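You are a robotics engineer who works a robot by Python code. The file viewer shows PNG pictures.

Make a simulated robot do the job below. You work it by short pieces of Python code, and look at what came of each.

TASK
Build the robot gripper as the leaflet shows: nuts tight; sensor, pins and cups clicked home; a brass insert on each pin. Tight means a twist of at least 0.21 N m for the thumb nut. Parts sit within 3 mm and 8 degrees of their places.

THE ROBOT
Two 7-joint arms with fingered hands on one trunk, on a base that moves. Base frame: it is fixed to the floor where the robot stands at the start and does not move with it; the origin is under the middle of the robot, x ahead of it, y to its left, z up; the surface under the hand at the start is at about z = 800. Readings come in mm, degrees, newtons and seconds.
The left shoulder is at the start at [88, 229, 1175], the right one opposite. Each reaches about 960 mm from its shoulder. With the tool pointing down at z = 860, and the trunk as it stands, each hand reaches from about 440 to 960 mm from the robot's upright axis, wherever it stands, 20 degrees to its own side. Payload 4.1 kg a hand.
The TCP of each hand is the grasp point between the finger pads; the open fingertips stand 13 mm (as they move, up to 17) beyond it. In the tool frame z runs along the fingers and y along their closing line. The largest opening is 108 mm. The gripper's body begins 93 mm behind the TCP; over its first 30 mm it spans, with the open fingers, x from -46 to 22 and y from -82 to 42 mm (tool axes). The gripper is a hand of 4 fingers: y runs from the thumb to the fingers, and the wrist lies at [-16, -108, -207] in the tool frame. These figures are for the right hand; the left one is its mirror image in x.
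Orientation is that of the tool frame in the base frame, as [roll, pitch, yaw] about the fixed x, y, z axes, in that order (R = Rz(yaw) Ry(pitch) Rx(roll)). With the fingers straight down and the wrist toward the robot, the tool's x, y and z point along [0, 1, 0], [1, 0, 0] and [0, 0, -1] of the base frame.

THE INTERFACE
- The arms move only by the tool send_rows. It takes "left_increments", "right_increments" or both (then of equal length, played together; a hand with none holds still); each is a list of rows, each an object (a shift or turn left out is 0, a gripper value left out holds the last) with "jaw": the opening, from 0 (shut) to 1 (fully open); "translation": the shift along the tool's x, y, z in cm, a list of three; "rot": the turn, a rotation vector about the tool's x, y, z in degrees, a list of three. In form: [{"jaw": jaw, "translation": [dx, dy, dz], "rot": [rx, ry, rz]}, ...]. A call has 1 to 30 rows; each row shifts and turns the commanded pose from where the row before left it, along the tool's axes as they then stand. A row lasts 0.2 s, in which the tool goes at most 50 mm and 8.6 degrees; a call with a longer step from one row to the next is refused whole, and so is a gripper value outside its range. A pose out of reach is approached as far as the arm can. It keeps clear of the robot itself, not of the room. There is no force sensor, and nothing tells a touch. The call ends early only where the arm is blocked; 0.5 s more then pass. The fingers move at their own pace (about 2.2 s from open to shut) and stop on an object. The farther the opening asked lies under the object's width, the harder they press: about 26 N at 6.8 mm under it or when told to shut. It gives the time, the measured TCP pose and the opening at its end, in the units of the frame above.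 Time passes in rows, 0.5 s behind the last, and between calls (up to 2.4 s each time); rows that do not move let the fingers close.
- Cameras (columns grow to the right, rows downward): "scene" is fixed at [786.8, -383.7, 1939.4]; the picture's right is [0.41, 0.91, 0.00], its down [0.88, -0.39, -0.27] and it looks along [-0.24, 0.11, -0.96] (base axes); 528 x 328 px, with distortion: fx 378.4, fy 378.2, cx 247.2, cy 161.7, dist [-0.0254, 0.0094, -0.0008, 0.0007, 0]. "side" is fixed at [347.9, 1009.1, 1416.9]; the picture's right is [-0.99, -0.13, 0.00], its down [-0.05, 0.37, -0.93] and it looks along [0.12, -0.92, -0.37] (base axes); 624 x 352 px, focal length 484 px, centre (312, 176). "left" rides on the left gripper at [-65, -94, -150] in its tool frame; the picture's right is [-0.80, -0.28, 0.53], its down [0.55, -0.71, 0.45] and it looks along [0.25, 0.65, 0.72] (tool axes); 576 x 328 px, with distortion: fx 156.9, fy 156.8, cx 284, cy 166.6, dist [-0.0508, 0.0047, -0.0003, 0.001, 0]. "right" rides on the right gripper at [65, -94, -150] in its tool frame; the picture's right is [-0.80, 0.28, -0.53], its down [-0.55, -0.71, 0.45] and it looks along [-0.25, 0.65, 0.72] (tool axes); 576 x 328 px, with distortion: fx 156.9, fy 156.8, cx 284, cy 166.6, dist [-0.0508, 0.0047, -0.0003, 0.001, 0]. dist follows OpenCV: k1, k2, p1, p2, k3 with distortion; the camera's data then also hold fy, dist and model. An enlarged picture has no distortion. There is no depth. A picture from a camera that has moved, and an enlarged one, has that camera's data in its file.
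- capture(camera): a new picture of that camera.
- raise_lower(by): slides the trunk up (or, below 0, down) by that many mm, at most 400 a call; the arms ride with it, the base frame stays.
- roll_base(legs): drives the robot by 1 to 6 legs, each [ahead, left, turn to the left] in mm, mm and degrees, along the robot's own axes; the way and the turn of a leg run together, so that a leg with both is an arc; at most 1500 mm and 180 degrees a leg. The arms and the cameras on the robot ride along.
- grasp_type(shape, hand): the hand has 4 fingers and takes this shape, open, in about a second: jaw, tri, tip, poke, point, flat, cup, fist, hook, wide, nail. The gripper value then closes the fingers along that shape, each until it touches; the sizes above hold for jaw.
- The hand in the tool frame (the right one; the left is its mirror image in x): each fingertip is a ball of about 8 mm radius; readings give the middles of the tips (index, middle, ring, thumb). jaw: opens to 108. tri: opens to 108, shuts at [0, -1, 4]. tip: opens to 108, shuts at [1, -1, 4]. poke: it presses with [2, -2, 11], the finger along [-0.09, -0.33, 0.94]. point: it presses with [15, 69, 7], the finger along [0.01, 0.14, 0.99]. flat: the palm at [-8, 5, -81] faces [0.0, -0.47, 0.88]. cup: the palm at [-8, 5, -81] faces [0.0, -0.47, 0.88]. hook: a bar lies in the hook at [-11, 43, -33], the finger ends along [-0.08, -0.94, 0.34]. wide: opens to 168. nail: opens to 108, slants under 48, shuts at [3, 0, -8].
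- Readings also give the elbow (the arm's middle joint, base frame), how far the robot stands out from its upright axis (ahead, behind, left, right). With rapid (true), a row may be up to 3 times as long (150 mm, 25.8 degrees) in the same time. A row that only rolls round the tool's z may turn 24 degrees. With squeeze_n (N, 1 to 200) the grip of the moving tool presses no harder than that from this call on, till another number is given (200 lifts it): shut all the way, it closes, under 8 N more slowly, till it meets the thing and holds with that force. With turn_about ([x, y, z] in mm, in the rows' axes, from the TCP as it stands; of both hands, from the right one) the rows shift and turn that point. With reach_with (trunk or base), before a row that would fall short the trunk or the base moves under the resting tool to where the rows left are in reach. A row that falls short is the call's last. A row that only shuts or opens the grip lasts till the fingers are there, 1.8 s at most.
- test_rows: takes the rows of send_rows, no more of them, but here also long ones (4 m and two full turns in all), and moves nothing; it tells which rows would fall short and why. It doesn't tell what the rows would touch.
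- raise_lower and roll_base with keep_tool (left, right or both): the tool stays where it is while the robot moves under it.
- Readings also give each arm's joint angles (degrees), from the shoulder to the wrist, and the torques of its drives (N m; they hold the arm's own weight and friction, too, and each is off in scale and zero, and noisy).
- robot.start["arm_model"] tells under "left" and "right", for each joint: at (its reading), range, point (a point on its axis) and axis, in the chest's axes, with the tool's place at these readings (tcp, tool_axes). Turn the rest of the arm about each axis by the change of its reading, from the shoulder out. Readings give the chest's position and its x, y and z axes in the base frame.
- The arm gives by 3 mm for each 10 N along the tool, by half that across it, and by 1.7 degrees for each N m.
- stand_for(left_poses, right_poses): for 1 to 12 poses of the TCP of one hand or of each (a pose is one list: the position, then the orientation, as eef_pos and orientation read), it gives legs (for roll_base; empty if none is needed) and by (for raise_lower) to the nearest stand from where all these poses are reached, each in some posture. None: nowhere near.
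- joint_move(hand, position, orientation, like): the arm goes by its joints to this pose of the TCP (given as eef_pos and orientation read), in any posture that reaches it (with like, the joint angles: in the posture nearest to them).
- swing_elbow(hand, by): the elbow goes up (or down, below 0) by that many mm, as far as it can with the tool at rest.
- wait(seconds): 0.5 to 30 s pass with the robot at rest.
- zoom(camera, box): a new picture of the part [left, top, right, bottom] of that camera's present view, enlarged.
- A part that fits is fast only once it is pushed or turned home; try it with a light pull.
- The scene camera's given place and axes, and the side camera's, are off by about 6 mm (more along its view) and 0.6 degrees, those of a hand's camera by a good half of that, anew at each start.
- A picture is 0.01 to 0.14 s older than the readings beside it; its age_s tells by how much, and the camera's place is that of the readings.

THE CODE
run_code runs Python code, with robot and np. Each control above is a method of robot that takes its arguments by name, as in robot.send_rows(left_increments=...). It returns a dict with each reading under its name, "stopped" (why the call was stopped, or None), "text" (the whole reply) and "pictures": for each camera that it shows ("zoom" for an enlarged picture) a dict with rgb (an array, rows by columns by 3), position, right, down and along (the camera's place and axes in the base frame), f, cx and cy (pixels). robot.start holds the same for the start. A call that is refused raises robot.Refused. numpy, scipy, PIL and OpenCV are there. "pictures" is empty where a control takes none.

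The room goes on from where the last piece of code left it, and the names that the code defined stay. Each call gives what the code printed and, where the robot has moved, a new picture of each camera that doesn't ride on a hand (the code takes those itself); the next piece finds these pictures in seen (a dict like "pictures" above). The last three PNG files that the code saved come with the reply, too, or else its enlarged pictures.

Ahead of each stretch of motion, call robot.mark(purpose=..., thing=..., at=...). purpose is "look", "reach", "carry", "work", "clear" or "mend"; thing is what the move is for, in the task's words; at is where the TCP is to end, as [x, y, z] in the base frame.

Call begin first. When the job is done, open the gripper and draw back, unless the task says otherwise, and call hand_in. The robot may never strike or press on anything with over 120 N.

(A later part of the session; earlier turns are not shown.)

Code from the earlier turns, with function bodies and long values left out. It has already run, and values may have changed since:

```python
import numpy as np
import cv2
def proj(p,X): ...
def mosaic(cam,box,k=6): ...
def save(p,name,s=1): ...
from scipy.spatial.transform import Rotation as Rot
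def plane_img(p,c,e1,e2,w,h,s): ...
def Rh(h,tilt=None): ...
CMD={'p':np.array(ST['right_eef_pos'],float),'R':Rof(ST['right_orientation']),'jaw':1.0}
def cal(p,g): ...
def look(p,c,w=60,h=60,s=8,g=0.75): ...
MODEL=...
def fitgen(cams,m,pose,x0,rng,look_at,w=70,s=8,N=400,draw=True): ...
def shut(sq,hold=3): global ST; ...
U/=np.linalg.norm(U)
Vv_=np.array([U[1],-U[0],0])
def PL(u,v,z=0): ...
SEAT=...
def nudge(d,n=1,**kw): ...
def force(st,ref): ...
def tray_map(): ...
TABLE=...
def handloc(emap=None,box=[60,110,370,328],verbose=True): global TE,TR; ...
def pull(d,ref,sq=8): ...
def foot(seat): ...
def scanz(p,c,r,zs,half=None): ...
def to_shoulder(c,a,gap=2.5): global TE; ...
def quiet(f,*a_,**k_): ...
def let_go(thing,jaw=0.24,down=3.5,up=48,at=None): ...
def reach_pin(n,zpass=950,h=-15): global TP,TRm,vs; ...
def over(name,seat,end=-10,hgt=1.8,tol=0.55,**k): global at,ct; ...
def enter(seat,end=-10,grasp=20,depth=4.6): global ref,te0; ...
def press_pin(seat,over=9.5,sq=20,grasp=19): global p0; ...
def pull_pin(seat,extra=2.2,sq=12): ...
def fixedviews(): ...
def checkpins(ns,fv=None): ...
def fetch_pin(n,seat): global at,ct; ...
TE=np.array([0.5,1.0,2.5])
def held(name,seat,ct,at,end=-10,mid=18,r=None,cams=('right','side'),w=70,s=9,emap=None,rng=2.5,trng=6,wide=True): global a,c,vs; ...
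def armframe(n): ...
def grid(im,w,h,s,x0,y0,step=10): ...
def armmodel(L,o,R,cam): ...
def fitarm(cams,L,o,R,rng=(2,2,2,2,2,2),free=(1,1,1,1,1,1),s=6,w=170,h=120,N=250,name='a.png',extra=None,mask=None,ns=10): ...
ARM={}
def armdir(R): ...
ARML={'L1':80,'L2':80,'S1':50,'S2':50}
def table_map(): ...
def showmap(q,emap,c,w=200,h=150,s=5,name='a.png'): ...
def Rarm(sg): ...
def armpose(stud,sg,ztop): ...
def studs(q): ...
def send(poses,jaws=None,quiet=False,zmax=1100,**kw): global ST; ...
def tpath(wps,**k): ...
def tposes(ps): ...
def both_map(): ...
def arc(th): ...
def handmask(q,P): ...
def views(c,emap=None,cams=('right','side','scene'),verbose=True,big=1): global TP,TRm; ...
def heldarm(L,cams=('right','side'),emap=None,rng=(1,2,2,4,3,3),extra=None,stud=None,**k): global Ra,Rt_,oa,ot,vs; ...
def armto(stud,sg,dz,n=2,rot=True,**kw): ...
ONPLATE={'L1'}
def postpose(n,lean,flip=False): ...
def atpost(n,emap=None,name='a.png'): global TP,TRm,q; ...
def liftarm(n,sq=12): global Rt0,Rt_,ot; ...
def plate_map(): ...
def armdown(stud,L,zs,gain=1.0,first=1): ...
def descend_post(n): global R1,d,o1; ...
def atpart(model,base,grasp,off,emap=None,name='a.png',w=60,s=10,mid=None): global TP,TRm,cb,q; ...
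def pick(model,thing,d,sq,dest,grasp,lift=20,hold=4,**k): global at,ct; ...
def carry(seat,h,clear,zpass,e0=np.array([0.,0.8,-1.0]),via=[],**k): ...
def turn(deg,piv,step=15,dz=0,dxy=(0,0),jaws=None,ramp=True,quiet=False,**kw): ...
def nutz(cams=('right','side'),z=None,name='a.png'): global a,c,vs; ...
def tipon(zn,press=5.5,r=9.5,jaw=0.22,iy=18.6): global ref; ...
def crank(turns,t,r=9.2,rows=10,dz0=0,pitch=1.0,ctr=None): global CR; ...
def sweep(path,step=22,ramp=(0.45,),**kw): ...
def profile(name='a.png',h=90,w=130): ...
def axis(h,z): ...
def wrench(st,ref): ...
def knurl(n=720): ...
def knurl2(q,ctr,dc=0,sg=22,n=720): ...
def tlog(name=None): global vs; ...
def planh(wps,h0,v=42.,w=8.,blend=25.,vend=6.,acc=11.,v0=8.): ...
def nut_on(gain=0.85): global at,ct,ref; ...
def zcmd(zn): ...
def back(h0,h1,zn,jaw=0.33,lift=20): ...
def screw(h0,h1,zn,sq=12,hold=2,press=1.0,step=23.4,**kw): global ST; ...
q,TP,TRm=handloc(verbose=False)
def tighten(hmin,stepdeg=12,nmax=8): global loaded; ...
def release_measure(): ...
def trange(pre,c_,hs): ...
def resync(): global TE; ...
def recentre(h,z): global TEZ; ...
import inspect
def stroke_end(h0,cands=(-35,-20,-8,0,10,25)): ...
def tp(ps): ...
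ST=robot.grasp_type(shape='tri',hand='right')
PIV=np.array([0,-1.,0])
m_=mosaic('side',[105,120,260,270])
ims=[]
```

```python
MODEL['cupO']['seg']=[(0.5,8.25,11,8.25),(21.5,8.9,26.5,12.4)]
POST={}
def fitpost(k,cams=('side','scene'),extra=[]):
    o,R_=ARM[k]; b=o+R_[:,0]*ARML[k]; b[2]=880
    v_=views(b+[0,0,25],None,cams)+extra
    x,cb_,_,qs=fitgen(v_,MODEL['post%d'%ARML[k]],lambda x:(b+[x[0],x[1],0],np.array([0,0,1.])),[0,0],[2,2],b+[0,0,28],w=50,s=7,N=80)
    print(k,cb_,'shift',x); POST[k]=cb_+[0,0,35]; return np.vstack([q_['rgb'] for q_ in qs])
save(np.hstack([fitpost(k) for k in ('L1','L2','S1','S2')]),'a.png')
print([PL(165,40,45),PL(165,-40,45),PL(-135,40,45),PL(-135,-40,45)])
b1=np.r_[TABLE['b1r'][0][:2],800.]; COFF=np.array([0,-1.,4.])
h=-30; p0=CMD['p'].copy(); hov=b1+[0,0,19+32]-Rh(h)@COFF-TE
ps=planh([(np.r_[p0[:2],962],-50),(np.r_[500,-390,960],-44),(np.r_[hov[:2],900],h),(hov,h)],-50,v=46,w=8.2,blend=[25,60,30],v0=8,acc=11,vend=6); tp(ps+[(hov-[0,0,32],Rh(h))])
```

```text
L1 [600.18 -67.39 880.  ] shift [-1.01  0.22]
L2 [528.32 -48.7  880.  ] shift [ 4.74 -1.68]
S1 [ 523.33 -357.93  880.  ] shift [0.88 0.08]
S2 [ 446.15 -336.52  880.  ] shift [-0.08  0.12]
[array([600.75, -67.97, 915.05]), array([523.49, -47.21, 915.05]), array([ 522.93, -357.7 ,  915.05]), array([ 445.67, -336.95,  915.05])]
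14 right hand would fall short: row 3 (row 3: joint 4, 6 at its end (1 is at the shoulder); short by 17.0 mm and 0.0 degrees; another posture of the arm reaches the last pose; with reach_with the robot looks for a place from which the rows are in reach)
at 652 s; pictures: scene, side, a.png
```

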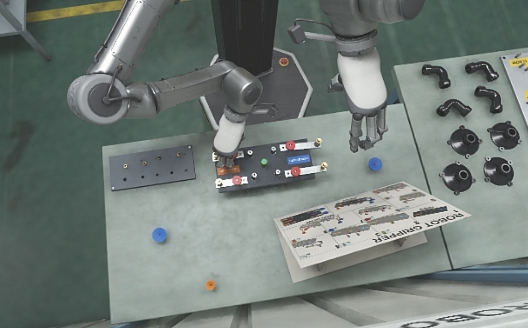

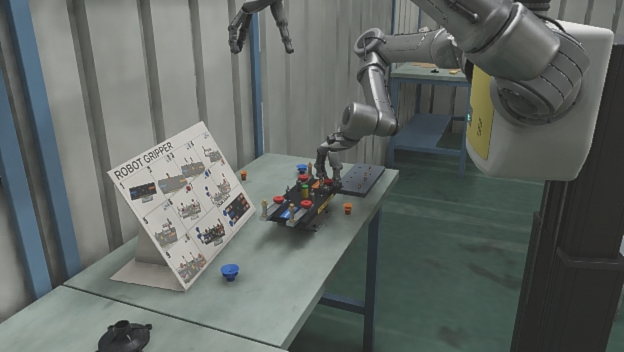

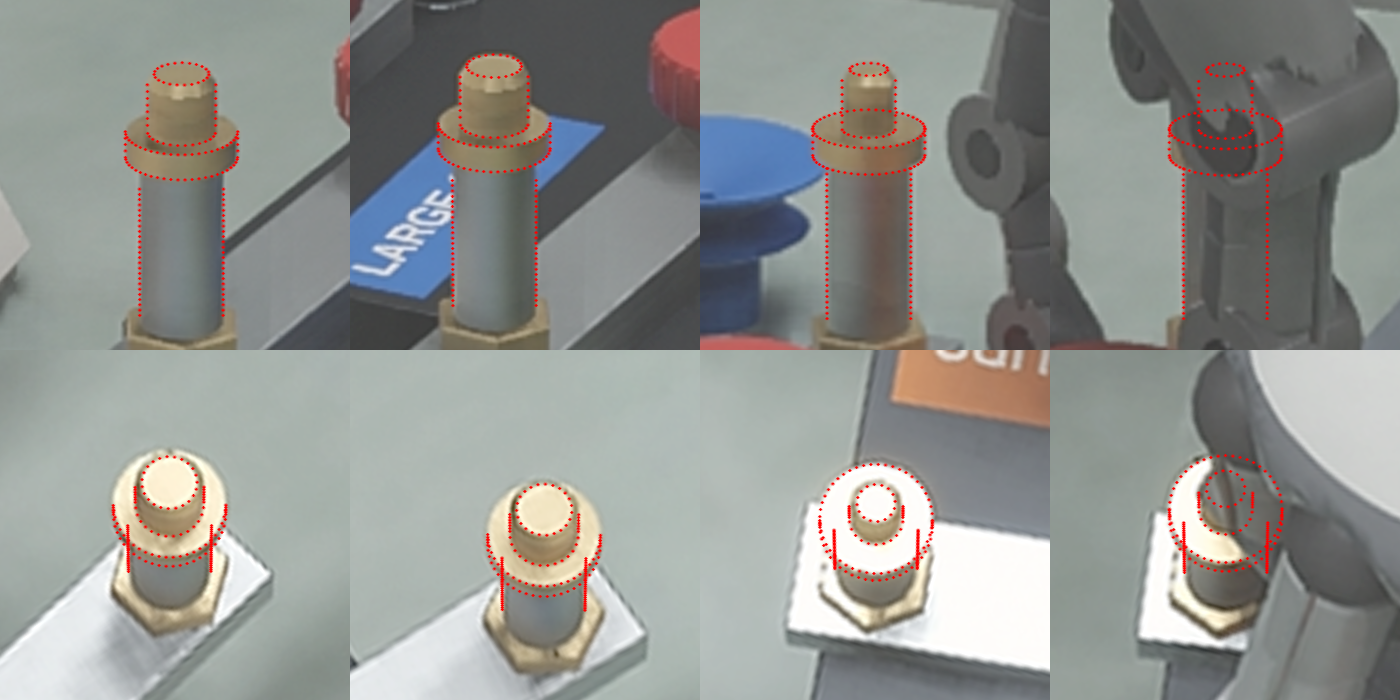

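```python
sc=cal(mosaic('scene',[270,130,335,185]),'scene')
o_=PL(115,0,10)
im=plane_img(sc,o_,np.r_[U[:2],0],np.r_[Vv_[:2],0],160,130,7)
im=grid(im,160,130,7,115,0,10)
save(im,'a.png')
sd=cal(mosaic('side',[258,180,320,225]),'side')
save(look(sd,PL(115,-20,15),130,100,8)['rgb'],'b.png')
```

```text
at 652 s; pictures: a.png, b.png
```

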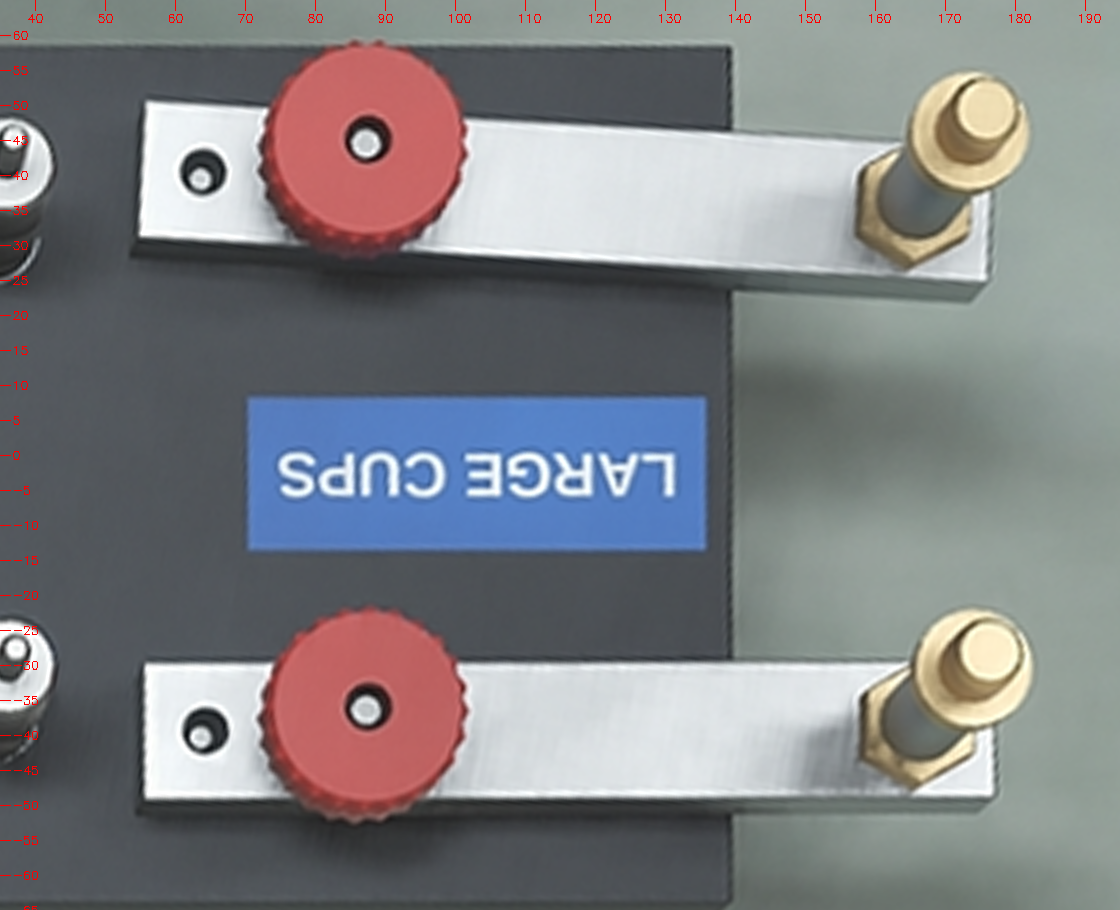

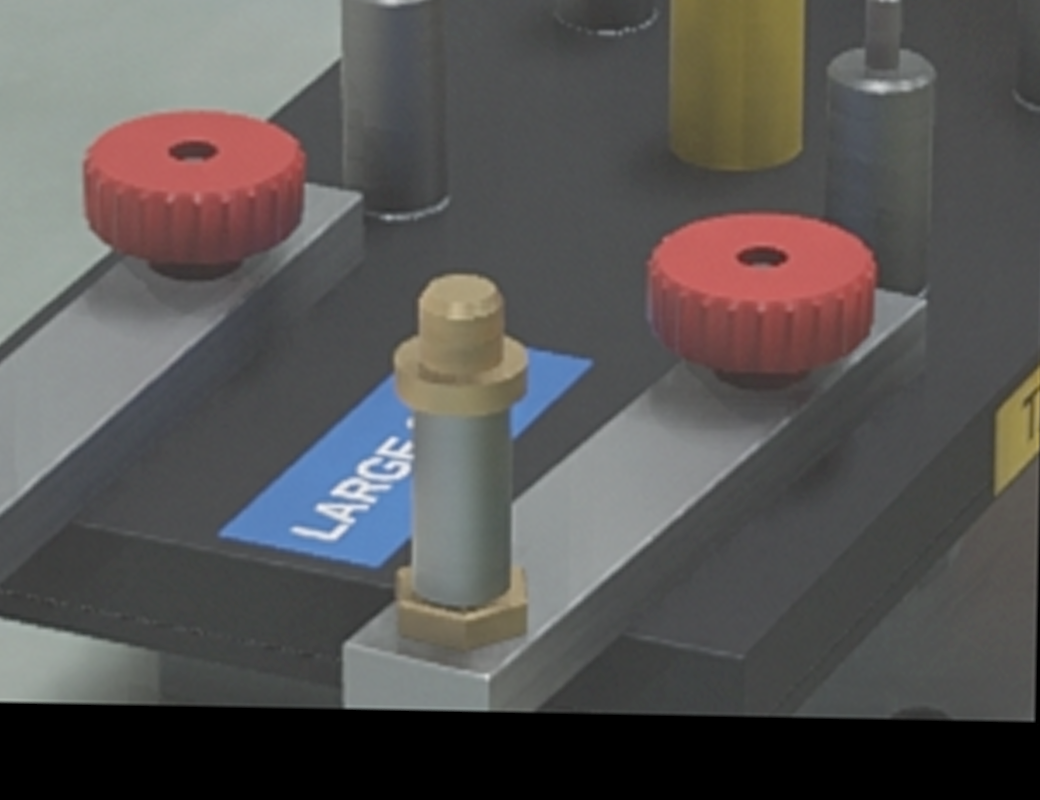

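```python
h=-15.03; p0=CMD['p'].copy(); tgt=PL(161,-40,10.5); tg=tgt-TE
ps=planh([(p0+[0,0,12],-48),(p0+[4,0,46],-25),(np.r_[tg[:2],946],h),(tg+[0,0,14],h)],-50,v=46,w=8.2,blend=[8,14,30],v0=8,acc=11,vend=6)
if tp(ps+[(tg,Rh(h))]):
    robot.mark(purpose="mend",thing="long arm",at=[float(v) for v in tgt])
    send(ps); print(ST['right_joint angles'],ST['right_fingertips'])
    ONPLATE_=ONPLATE; print(ONPLATE)
    vs=views(PL(165,-40,20),None,('right','side'))
    save(np.hstack([look(v,PL(160,-35,20),110,110,5)['rgb'] for v in vs]),'a.png')
    print((TP-PL(0,0,0))@np.c_[np.r_[U[:2],0],np.r_[Vv_[:2],0],[0,0,1]])
```

```text
15 every row is in reach
 t 655.1 pos [521.2 -50.8 893.6] h -14.6 err [ 1.35  2.72 -3.11] rerr [-0.05 -0.19  0.43] w 37.5 stopped None
[42.3, 28.4, -70.6, 123.3, 11.8, -109.4, 97.4] [[9.3, 26.2, 3.9], [-8.5, 26.4, 4.3], [-27.1, -8.6, -59.9], [-1.6, -26.6, 3.0]]
{'L1', 'S2', 'L2', 'S1'}
  loc [-0.54  0.09 -1.17  0.11  0.   -0.17] n 193 / 261 med 0.58
  true [521.76 -50.7  894.71] true-cmd [ 1.9   2.81 -1.99] [-0.06 -0.25  0.3 ]
[161.18 -40.77  24.66]
at 655 s; pictures: scene, side, a.png
```

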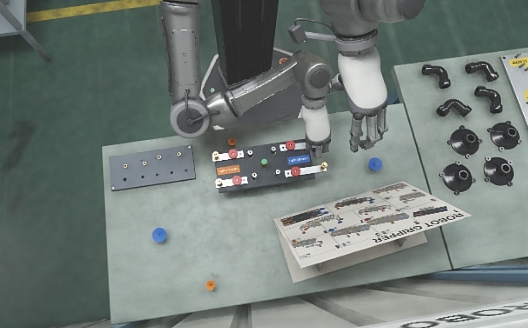

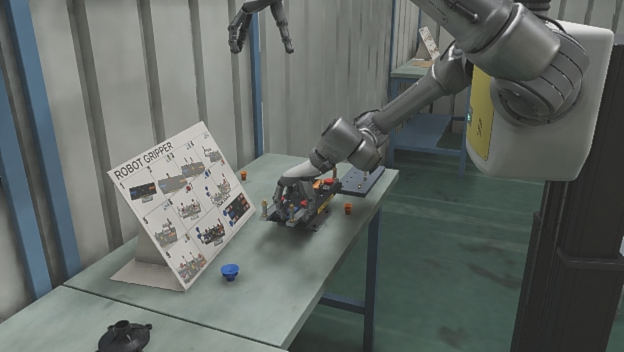

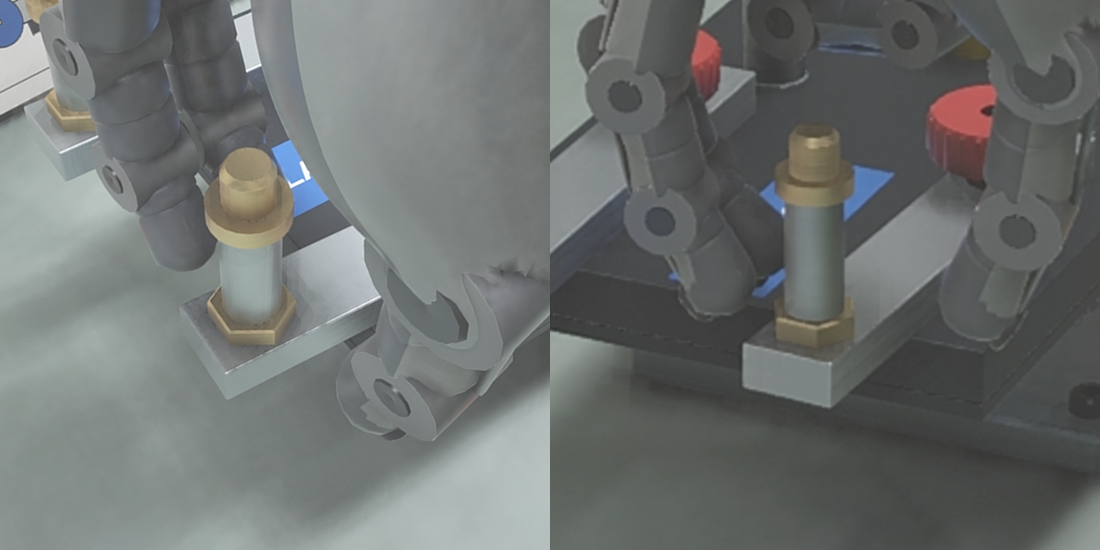

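```python
U3=np.r_[U[:2],0]; V3=np.r_[Vv_[:2],0]; UVZ=np.c_[U3,V3,[0,0,1]]
def l2state(name='a.png'):
    global vs
    vs=views(PL(165,-40,20),None,('right','side'),verbose=False); b=POST['L2']-[0,0,35]
    x,cb_,_,qs=fitgen(vs,MODEL['post80'],lambda x:(b+V3*x[0]+U3*x[1],np.array([0,0,1.])),[-1.5,0],[3.5,.5],b+[0,0,22],w=80,s=7,N=80)
    POST['L2']=cb_+[0,0,35]; print('post uv',((cb_-PL(0,0,0))@UVZ).round(2),'TCP',((TP-PL(0,0,0))@UVZ).round(2),'cmd',((CMD['p']-PL(0,0,0))@UVZ).round(2),'tips',ST['right_fingertips'][:2])
    save(np.hstack([q_['rgb'] for q_ in qs]),name)
ref=ST; p0=CMD['p'].copy()
send([(p0+[0,0,z]+V3*v_,CMD['R']) for z,v_ in ((-4,0),(-9,0),(-13,-0.7),(-14,-2.5),(-14,-4.5),(-14,-6.2),(-14,-7.7),(-14,-8.8))],quiet=True)
l2state(); print(force(ST,ref)@UVZ)
```

```text
post uv [165.41 -34.71   9.95] TCP [161.64 -46.75  10.55] cmd [157.97 -50.67  12.65] tips [[8.9, 28.0, 5.1], [-8.1, 27.9, 5.1]]
[ 2.55 -4.97 -2.44]
at 657 s; pictures: scene, side, a.png
```

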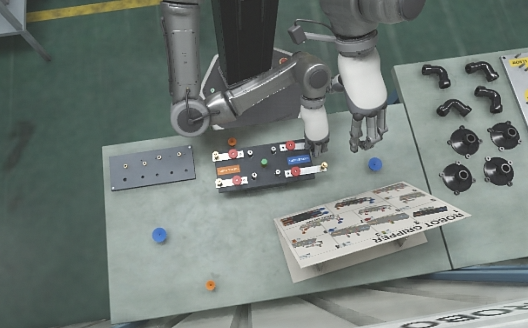

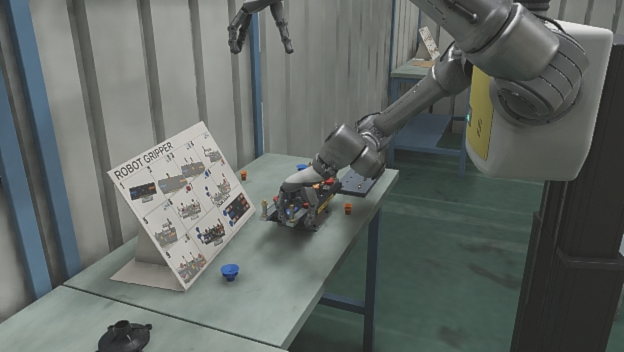

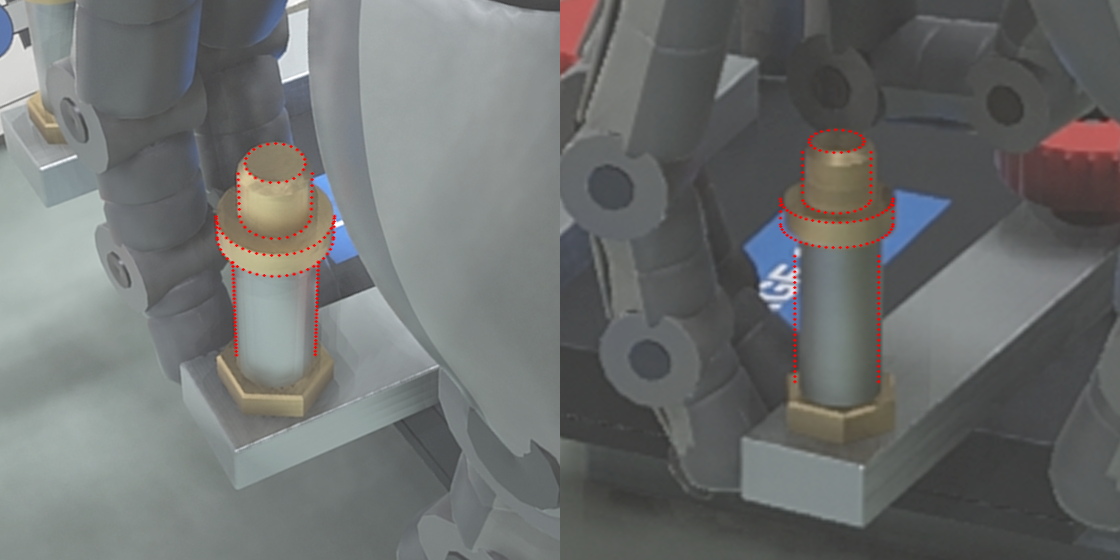

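```python
p0=CMD['p'].copy()
send([(p0+V3*v_,CMD['R']) for v_ in (-1.5,-3,-4.5,-5.8)],quiet=True)
l2state(); print(force(ST,ref)@UVZ)
```

```text
post uv [165.33 -34.6    9.95] TCP [161.55 -48.64  10.9 ] cmd [157.97 -56.47  12.65] tips [[9.7, 28.3, 5.5], [-8.5, 29.0, 4.9]]
[  3.63 -14.31  -3.08]
at 658 s; pictures: scene, side, a.png
```

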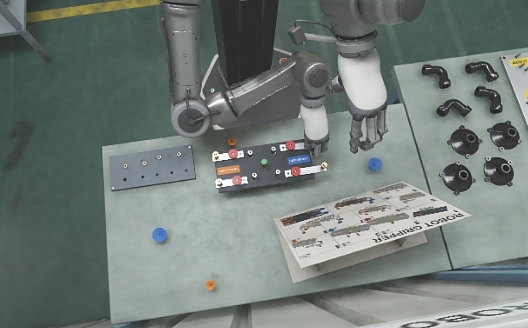

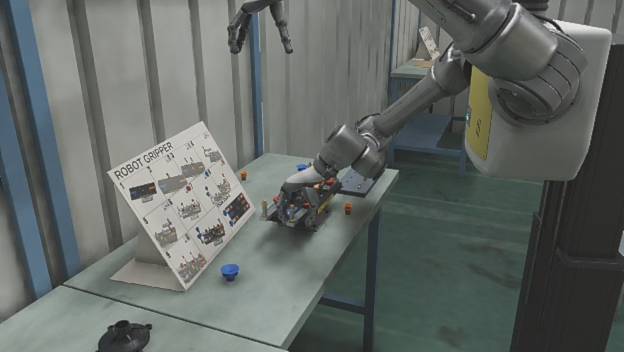

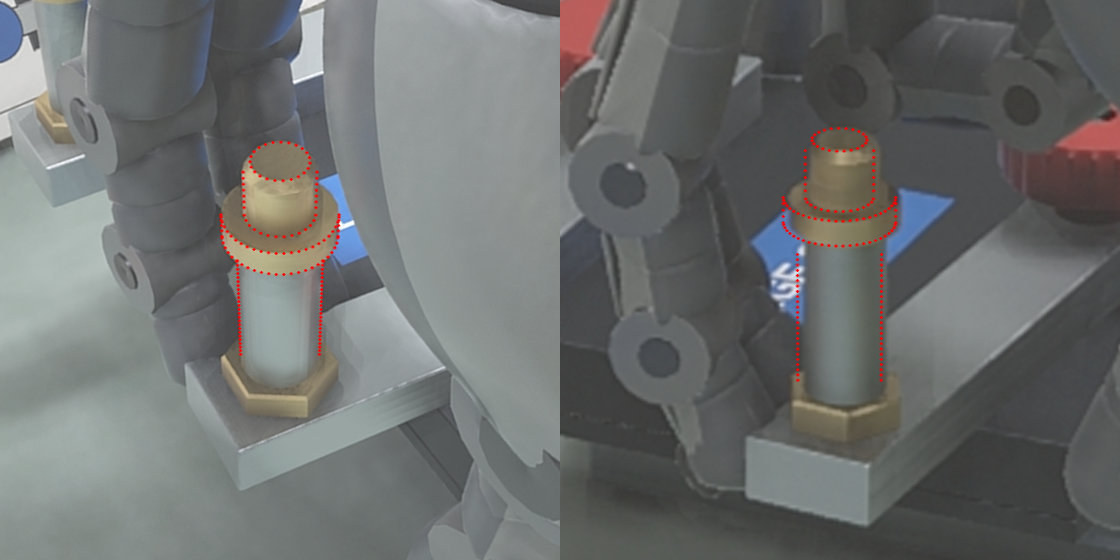

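```python
stud='sBN'; top=np.r_[SEAT[stud][:2],893.5]; seat=np.r_[SEAT[stud][:2],880.]
TE0=np.array([1.9,2.8,-2.0]); h=-15.03; p0=CMD['p'].copy(); tg=seat+[0,0,13.9]-Rh(h)@PIV-TE0
p1=p0+V3*14.5
ps=planh([(p1,h),(p1+[0,0,36],h),(tg+[0,0,23],h),(tg,h)],h,v=30,w=8.2,blend=[4,14,10],v0=7,acc=8,vend=4)
ok=tp(ps)
trange([ps[i] for i in np.linspace(0,len(ps)-1,7).round().astype(int)],tg,range(-5,130,10))
if ok:
    robot.mark(purpose="mend",thing="thumb nut",at=[float(v) for v in np.r_[seat[:2],893.8]])
    send(ps); t=tlog('a.png'); print(TE,ST['right_joint angles'])
```

```text
9 every row is in reach
   -5 -> ('ok to', 125) 
 t 660.6 pos [ 505.  -123.5  891.9] h -14.6 err [ 3.2   4.03 -4.  ] rerr [-0.05 -0.19  0.43] w 37.3 stopped None
h -14.6 lag 0.44 nut in tool [-0.9 -1.7  3. ] knurl (4.5, 12, 76) (13.4, 12, 106) tips [ 9.6 25.2] [-9.  24.5] [ -1.6 -26.6] J567 [-1.63, -0.01, -0.09]
[ 2.78  3.52 -1.85] [36.7, 38.9, -68.3, 131.1, 10.4, -105.9, 95.2]
at 661 s; pictures: scene, side, a.png
```

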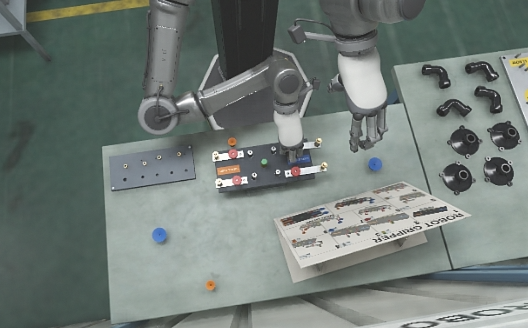

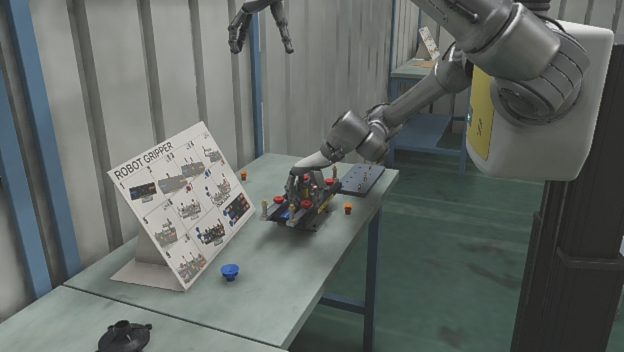

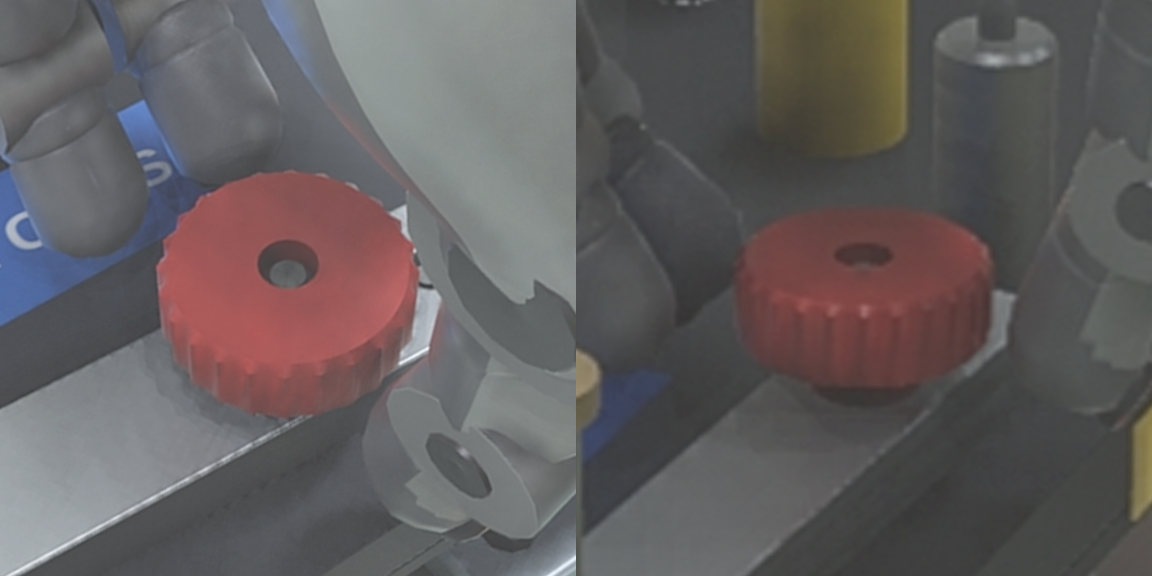

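```python
nudge(TRm@((t-PIV)*[1,1,0])*0.9,quiet=True)
shut(200,hold=2); t=tlog()
turn(18,PIV,step=6,ramp=False,quiet=True); t=tlog()
turn(22,PIV,step=8,ramp=False,quiet=True); t=tlog('a.png'); print(TE)
```

```text
shut t 662.8 pos [ 503.2 -124.6  892.5] h -14.5 err [ 2.21  3.58 -3.39] rerr [-0.05 -0.19  0.53] w 18.2 stopped None
  tips [[9.8, 16.0, 4.1], [-10.0, 15.4, 4.1], [-27.9, -8.8, -64.7], [-0.8, -19.4, 3.2]]
h -14.5 lag 0.49 nut in tool [ 0.3 -0.7  2.3] knurl (5.3, 11, 73) (13.7, 12, 99) tips [ 9.8 16. ] [-10.   15.4] [ -0.8 -19.4] J567 [-1.55, -0.13, 0.04]
h 2.8 lag -0.21 nut in tool [ 0.9 -0.7  1.9] knurl (0.8, 11, 73) (9.3, 15, 103) tips [ 9.8 16. ] [-10.   15.4] [ -1.2 -18.6] J567 [-2.33, 0.86, -0.14]
h 24.9 lag -0.10 nut in tool [ 0.8 -0.6  1.9] knurl (9.2, 10, 71) (2.8, 19, 89) tips [10.5 16.3] [-10.   15.4] [ -0.1 -17.9] J567 [-1.07, 0.98, -0.08]
[ 2.66  2.52 -2.97]
at 665 s; pictures: scene, side, a.png
```

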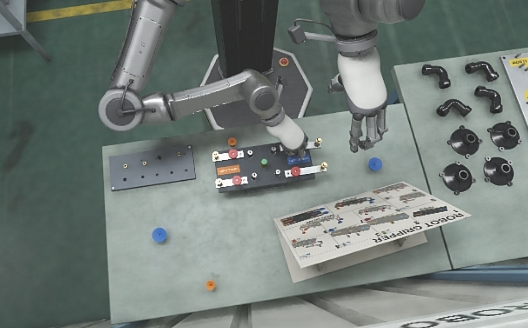

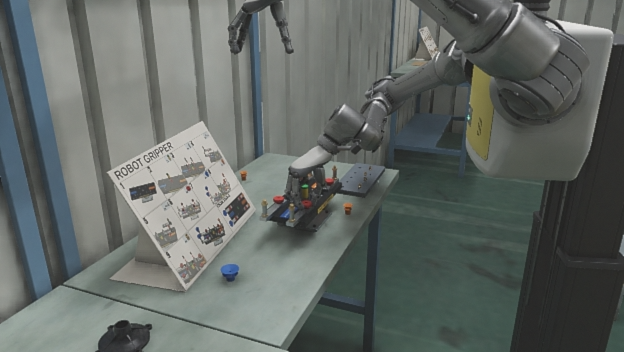

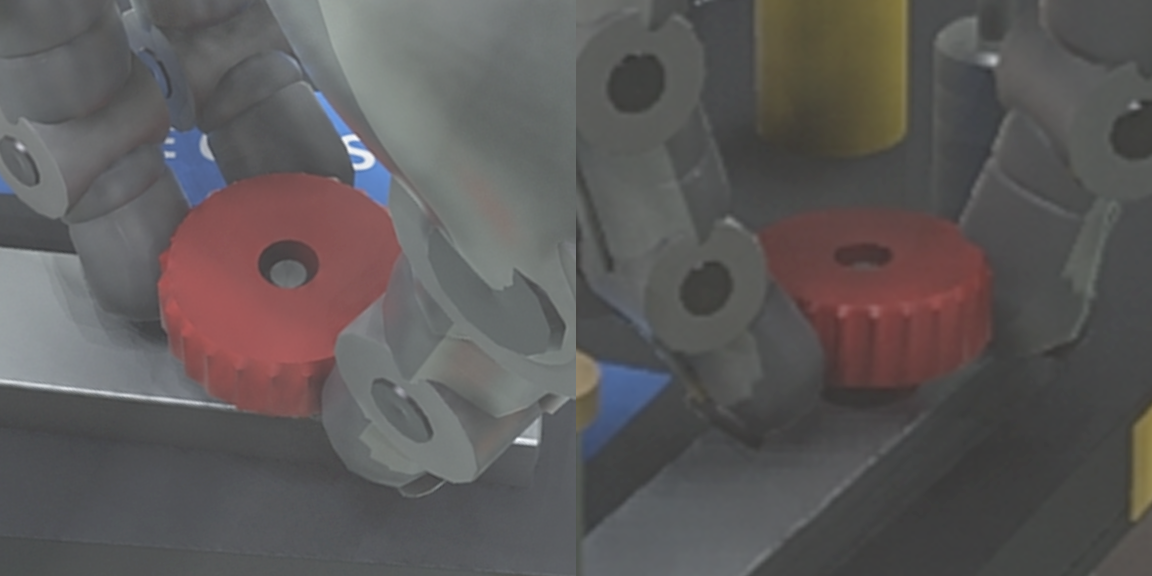

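```python
turn(60,PIV,step=13,dz=0.5,quiet=True); t=tlog('b.png'); print(TE)
o_=fitpost('L2',('side','scene')); save(o_,'a.png'); print((POST['L2']-PL(0,0,0))@UVZ)
```

```text
h 85.2 lag 0.21 nut in tool [ 0.3 -0.3  2.7] knurl (11.7, 21, 55) (2.4, 0, 0) tips [ 9.9 16.1] [-9.  15.2] [ -0.7 -18.1] J567 [-0.13, 0.43, 0.1]
[ 2.94  2.74 -2.73]
L2 [528.2  -48.68 880.  ] shift [ 4.62 -1.67]
[164.8  -35.06  44.95]
at 667 s; pictures: scene, side, b.png, a.png
```

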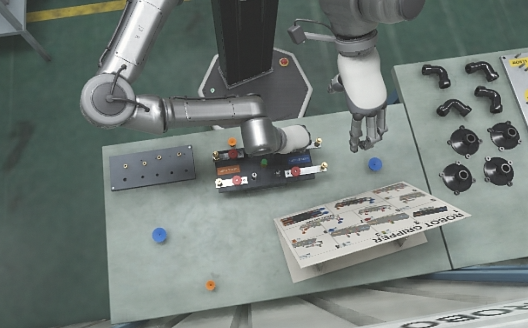

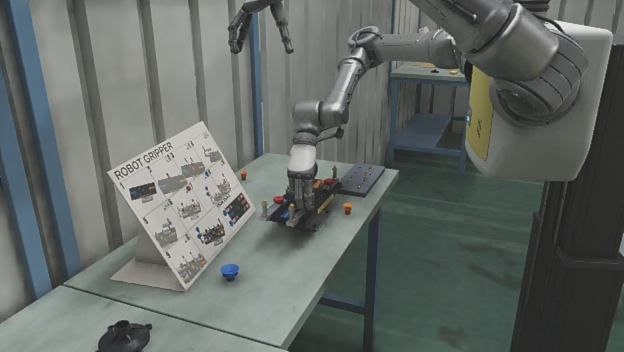

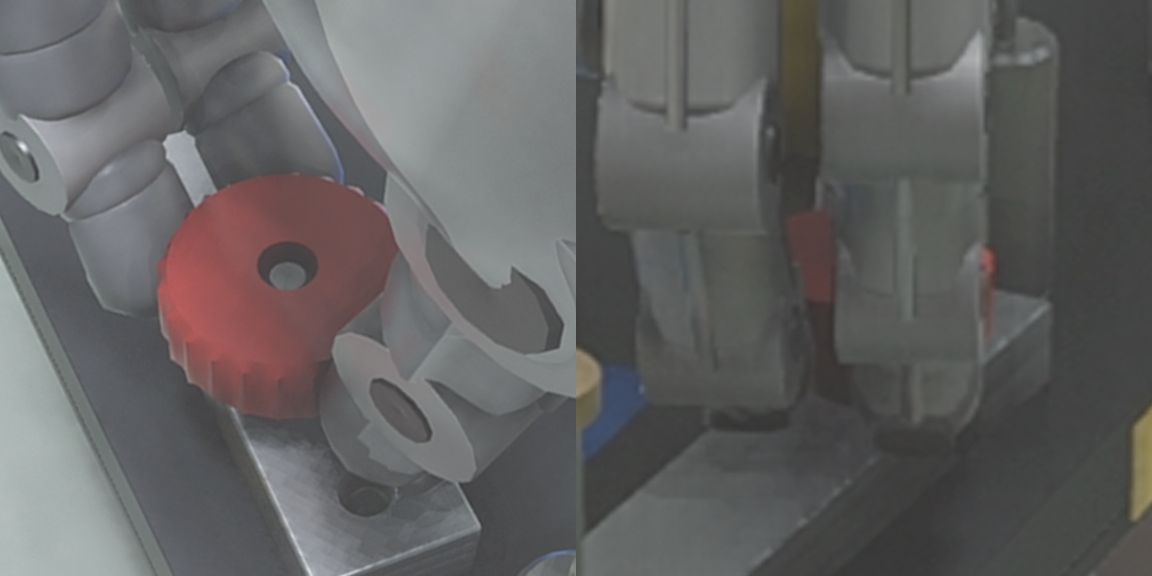

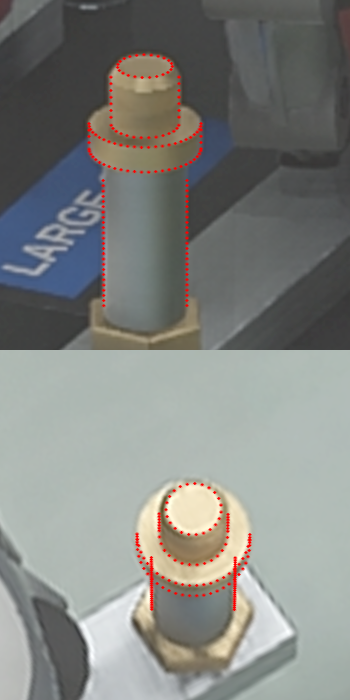

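```python
h=-15.03; p0=CMD['p'].copy(); TE0=np.array([2.3,2.8,-2.2]); tgt=PL(161,-40,10.5); tg=tgt-TE0
robot.mark(purpose="mend",thing="long arm",at=[float(v) for v in PL(161,-50,10.5)])
ps=[(p0,CMD['R']),(p0+[0,0,1],CMD['R'])]+planh([(p0+[0,0,22],80),(p0+[0,0,24]+U3*10,h),(np.r_[tg[:2],p0[2]+22],h),(tg,h)],85,v=32,w=20,blend=[10,8,16],v0=7,acc=9,vend=5)
js=[0.29]+[None]*(len(ps)-1); js[5]=0.34
send(ps,js,rapid=True); ref=ST; l2state()
```

```text
t 670.8 pos [520.8 -49.3 880.3] h -14.8 err [ 0.65  4.58 -2.45] rerr [-0.1   0.03  0.23] w 37.2 stopped None
post uv [165.27 -34.85   9.95] TCP [162.43 -40.2   11.24] cmd [157.7  -41.49  12.7 ] tips [[9.0, 26.3, 4.0], [-9.0, 25.6, 4.5]]
at 671 s; pictures: scene, side, a.png
```

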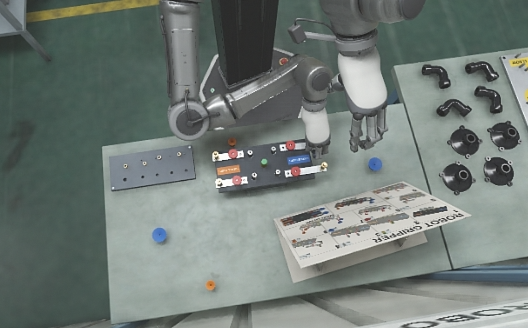

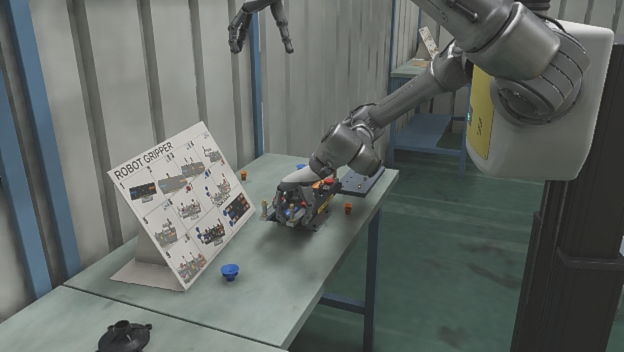

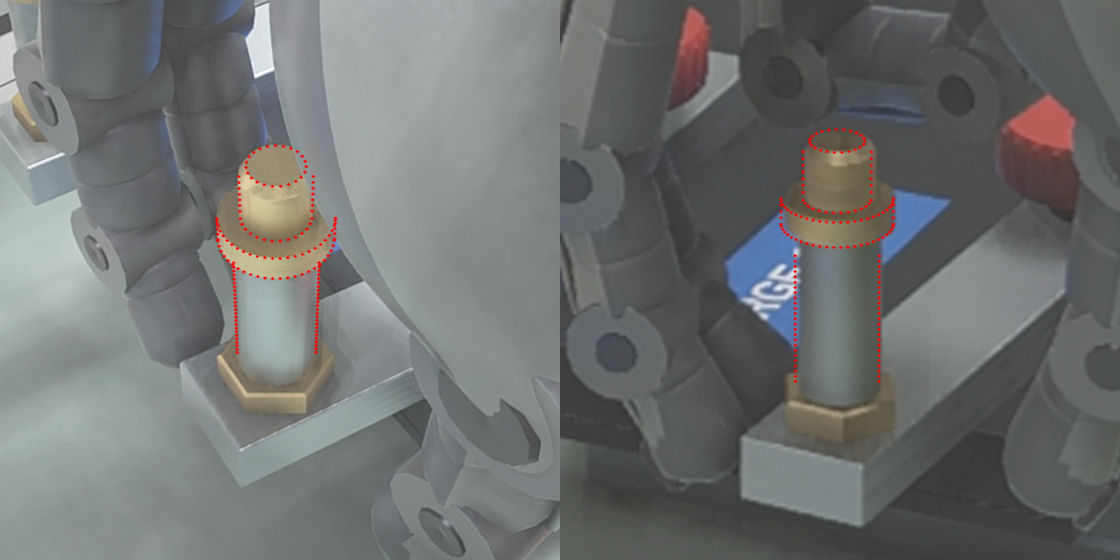

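```python
p0=CMD['p'].copy()
send([(p0+V3*v_+[0,0,-0.5],CMD['R']) for v_ in (-2.5,-4.5,-6.2,-7.8,-9.0,-9.6)],quiet=True)
l2state(); print(force(ST,ref)@UVZ)
```

```text
post uv [165.41 -40.3    9.95] TCP [162.48 -49.03   9.59] cmd [157.7  -51.09  12.2 ] tips [[9.0, 26.3, 4.0], [-9.0, 25.6, 4.5]]
[ 0.3  -1.02 -0.73]
at 672 s; pictures: scene, side, a.png
```

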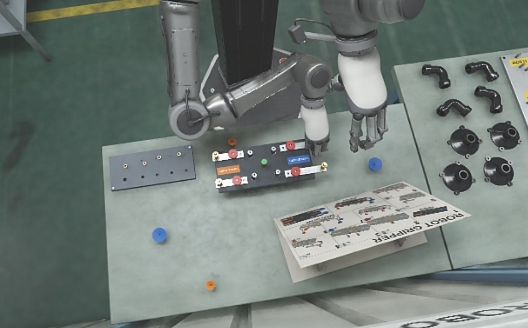

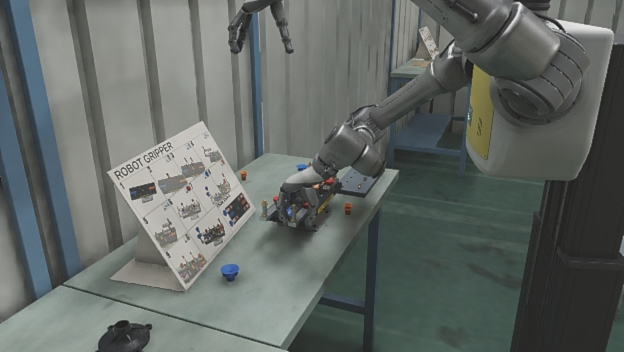

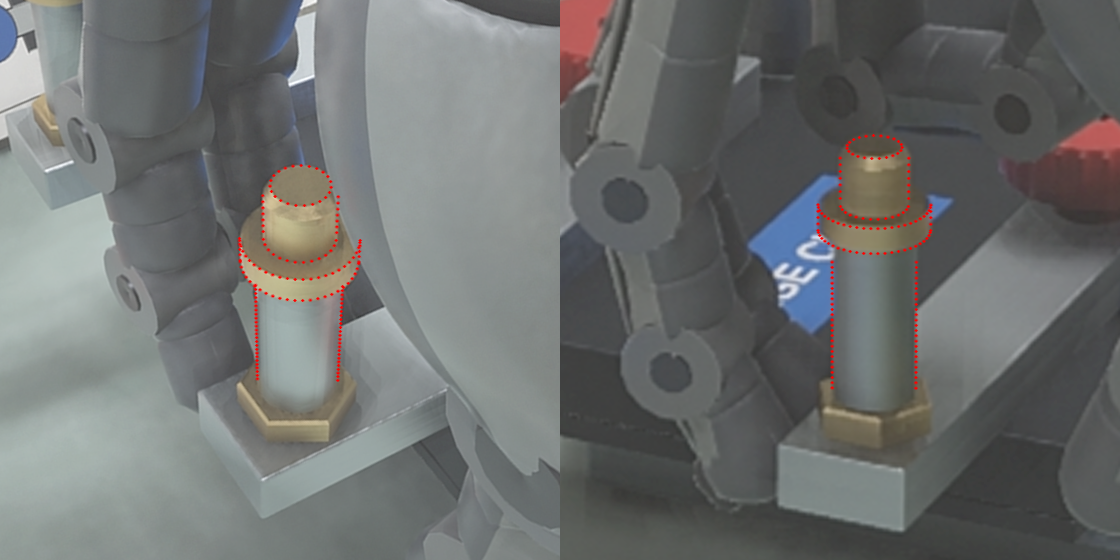

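```python
h=95; p0=CMD['p'].copy(); TE1=np.array([3.2,3.0,-2.7]); tg=seat+[0,0,15.0]-Rh(h)@PIV-TE1
robot.mark(purpose="mend",thing="thumb nut",at=[float(v) for v in np.r_[seat[:2],895]])
p1=p0+V3*8
ps=planh([(p1,-15),(p1+[0,0,38],-15),(tg+[0,0,23]+U3*10,-15),(tg+[0,0,22],h-4),(tg,h)],-15.03,v=32,w=20,blend=[3,14,8,8],v0=5,acc=9,vend=4)
js=[None]*len(ps); js[6]=0.30
send(ps,js,rapid=True); t=tlog('a.png'); print(TE)
o_=fitpost('L2',('side','scene')); print((POST['L2']-PL(0,0,0))@UVZ)
```

```text
t 675.3 pos [ 503.2 -123.   894.1] h 95.1 err [ 3.75  3.48 -3.6 ] rerr [ 0.12 -0.19  0.1 ] w 32.4 stopped None
h 95.1 lag 0.13 nut in tool [-1.4 -1.3  3.4] knurl (13.1, 24, 28) (0.0, 0, 0) tips [ 9.2 24.5] [-9.  24.4] [ -2.6 -25.6] J567 [-0.47, 0.68, -0.04]
[ 1.79  3.21 -3.34]
L2 [522.94 -47.22 880.  ] shift [-0.64 -0.21]
[164.85 -40.53  44.95]
at 675 s; pictures: scene, side, a.png
```

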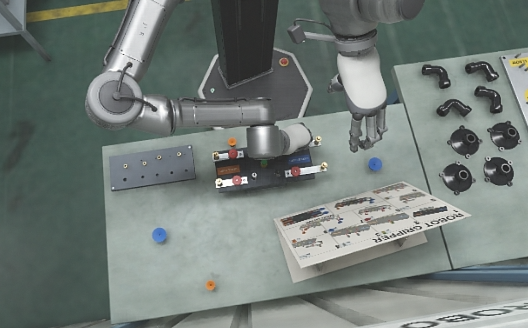

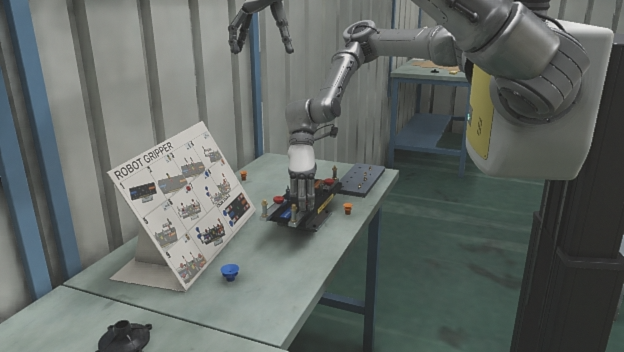

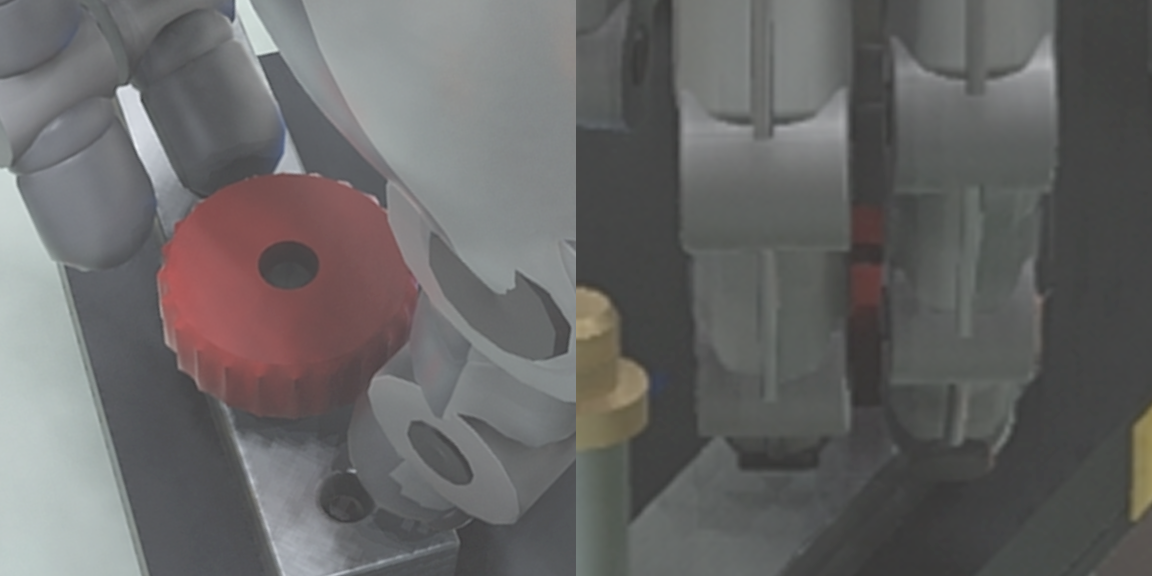

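```python
nudge(TRm@((t-PIV)*[1,1,0])*0.9+[0,0,0.7],quiet=True)
shut(200,hold=2); t=tlog(); unl=ST
turn(-80,PIV,step=14,dxy=(-0.5,0),quiet=True)
for i in range(5):
    t=tlog('a.png'); lagL=np.degrees(Rot.from_matrix(TR).as_rotvec())[2]; j7=ST['right_joint torques'][6]; loaded=ST
    if i==0: o_=fitpost('L2',('side','scene')); print((POST['L2']-PL(0,0,0))@UVZ); assert abs(((POST['L2']-PL(0,0,0))@UVZ)[1]+40)<2.2
    if abs(t[0])>3.2 or (j7>0.38 and lagL>0.9) or i==4: break
    turn(-12,PIV,step=6,ramp=False,quiet=True)
print(wrench(ST,unl))
```

```text
shut t 677.3 pos [ 504.  -123.3  895.4] h 95.1 err [ 3.3   3.38 -3.  ] rerr [ 0.12 -0.19  0.1 ] w 20.6 stopped None
  tips [[9.5, 15.8, 3.5], [-10.4, 15.2, 4.7], [-27.5, -7.1, -63.4], [-0.9, -19.9, 2.5]]
h 95.1 lag 0.08 nut in tool [ 0.7 -1.5  4.2] knurl (12.6, 19, 54) (0.0, 0, 0) tips [ 9.5 15.8] [-10.4  15.2] [ -0.9 -19.9] J567 [-0.4, 0.66, 0.05]
h 15.3 lag 0.27 nut in tool [ 0.9 -1.2  4.7] knurl (0.7, 8, 64) (9.5, 17, 100) tips [ 9.9 14.8] [-10.1  13.2] [ -1.1 -19.3] J567 [-1.48, 0.53, 0.25]
L2 [523.02 -47.2  880.  ] shift [-0.56 -0.19]
[164.89 -40.45  44.95]
h 3.7 lag 0.71 nut in tool [ 0.6 -1.1  4.6] knurl (6.3, 7, 72) (14.6, 15, 104) tips [ 9.9 14.8] [-10.1  13.2] [ -1.1 -19.3] J567 [-1.16, 0.01, 0.17]
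h -8.3 lag 0.70 nut in tool [ 0.2 -1.5  4.7] knurl (11.8, 11, 73) (5.7, 13, 103) tips [ 9.9 14.8] [-10.1  13.2] [ -1.1 -19.3] J567 [-1.82, -0.76, 0.15]
h -20.2 lag 0.80 nut in tool [-0.  -1.4  4.8] knurl (3.2, 14, 72) (12.2, 10, 94) tips [10.  13.8] [-10.1  13.2] [ -1.1 -19.3] J567 [-1.42, -0.89, 0.19]
h -32.1 lag 0.92 nut in tool [-0.4 -1.6  4.6] knurl (10.7, 11, 73) (6.6, 9, 77) tips [10.1 14.6] [-10.1  13.2] [ -0.6 -19.7] J567 [-1.12, -0.94, 0.25]
[-13.33   0.15   2.41  -1.15  -2.72  -0.4 ]
at 683 s; pictures: scene, side, a.png
```

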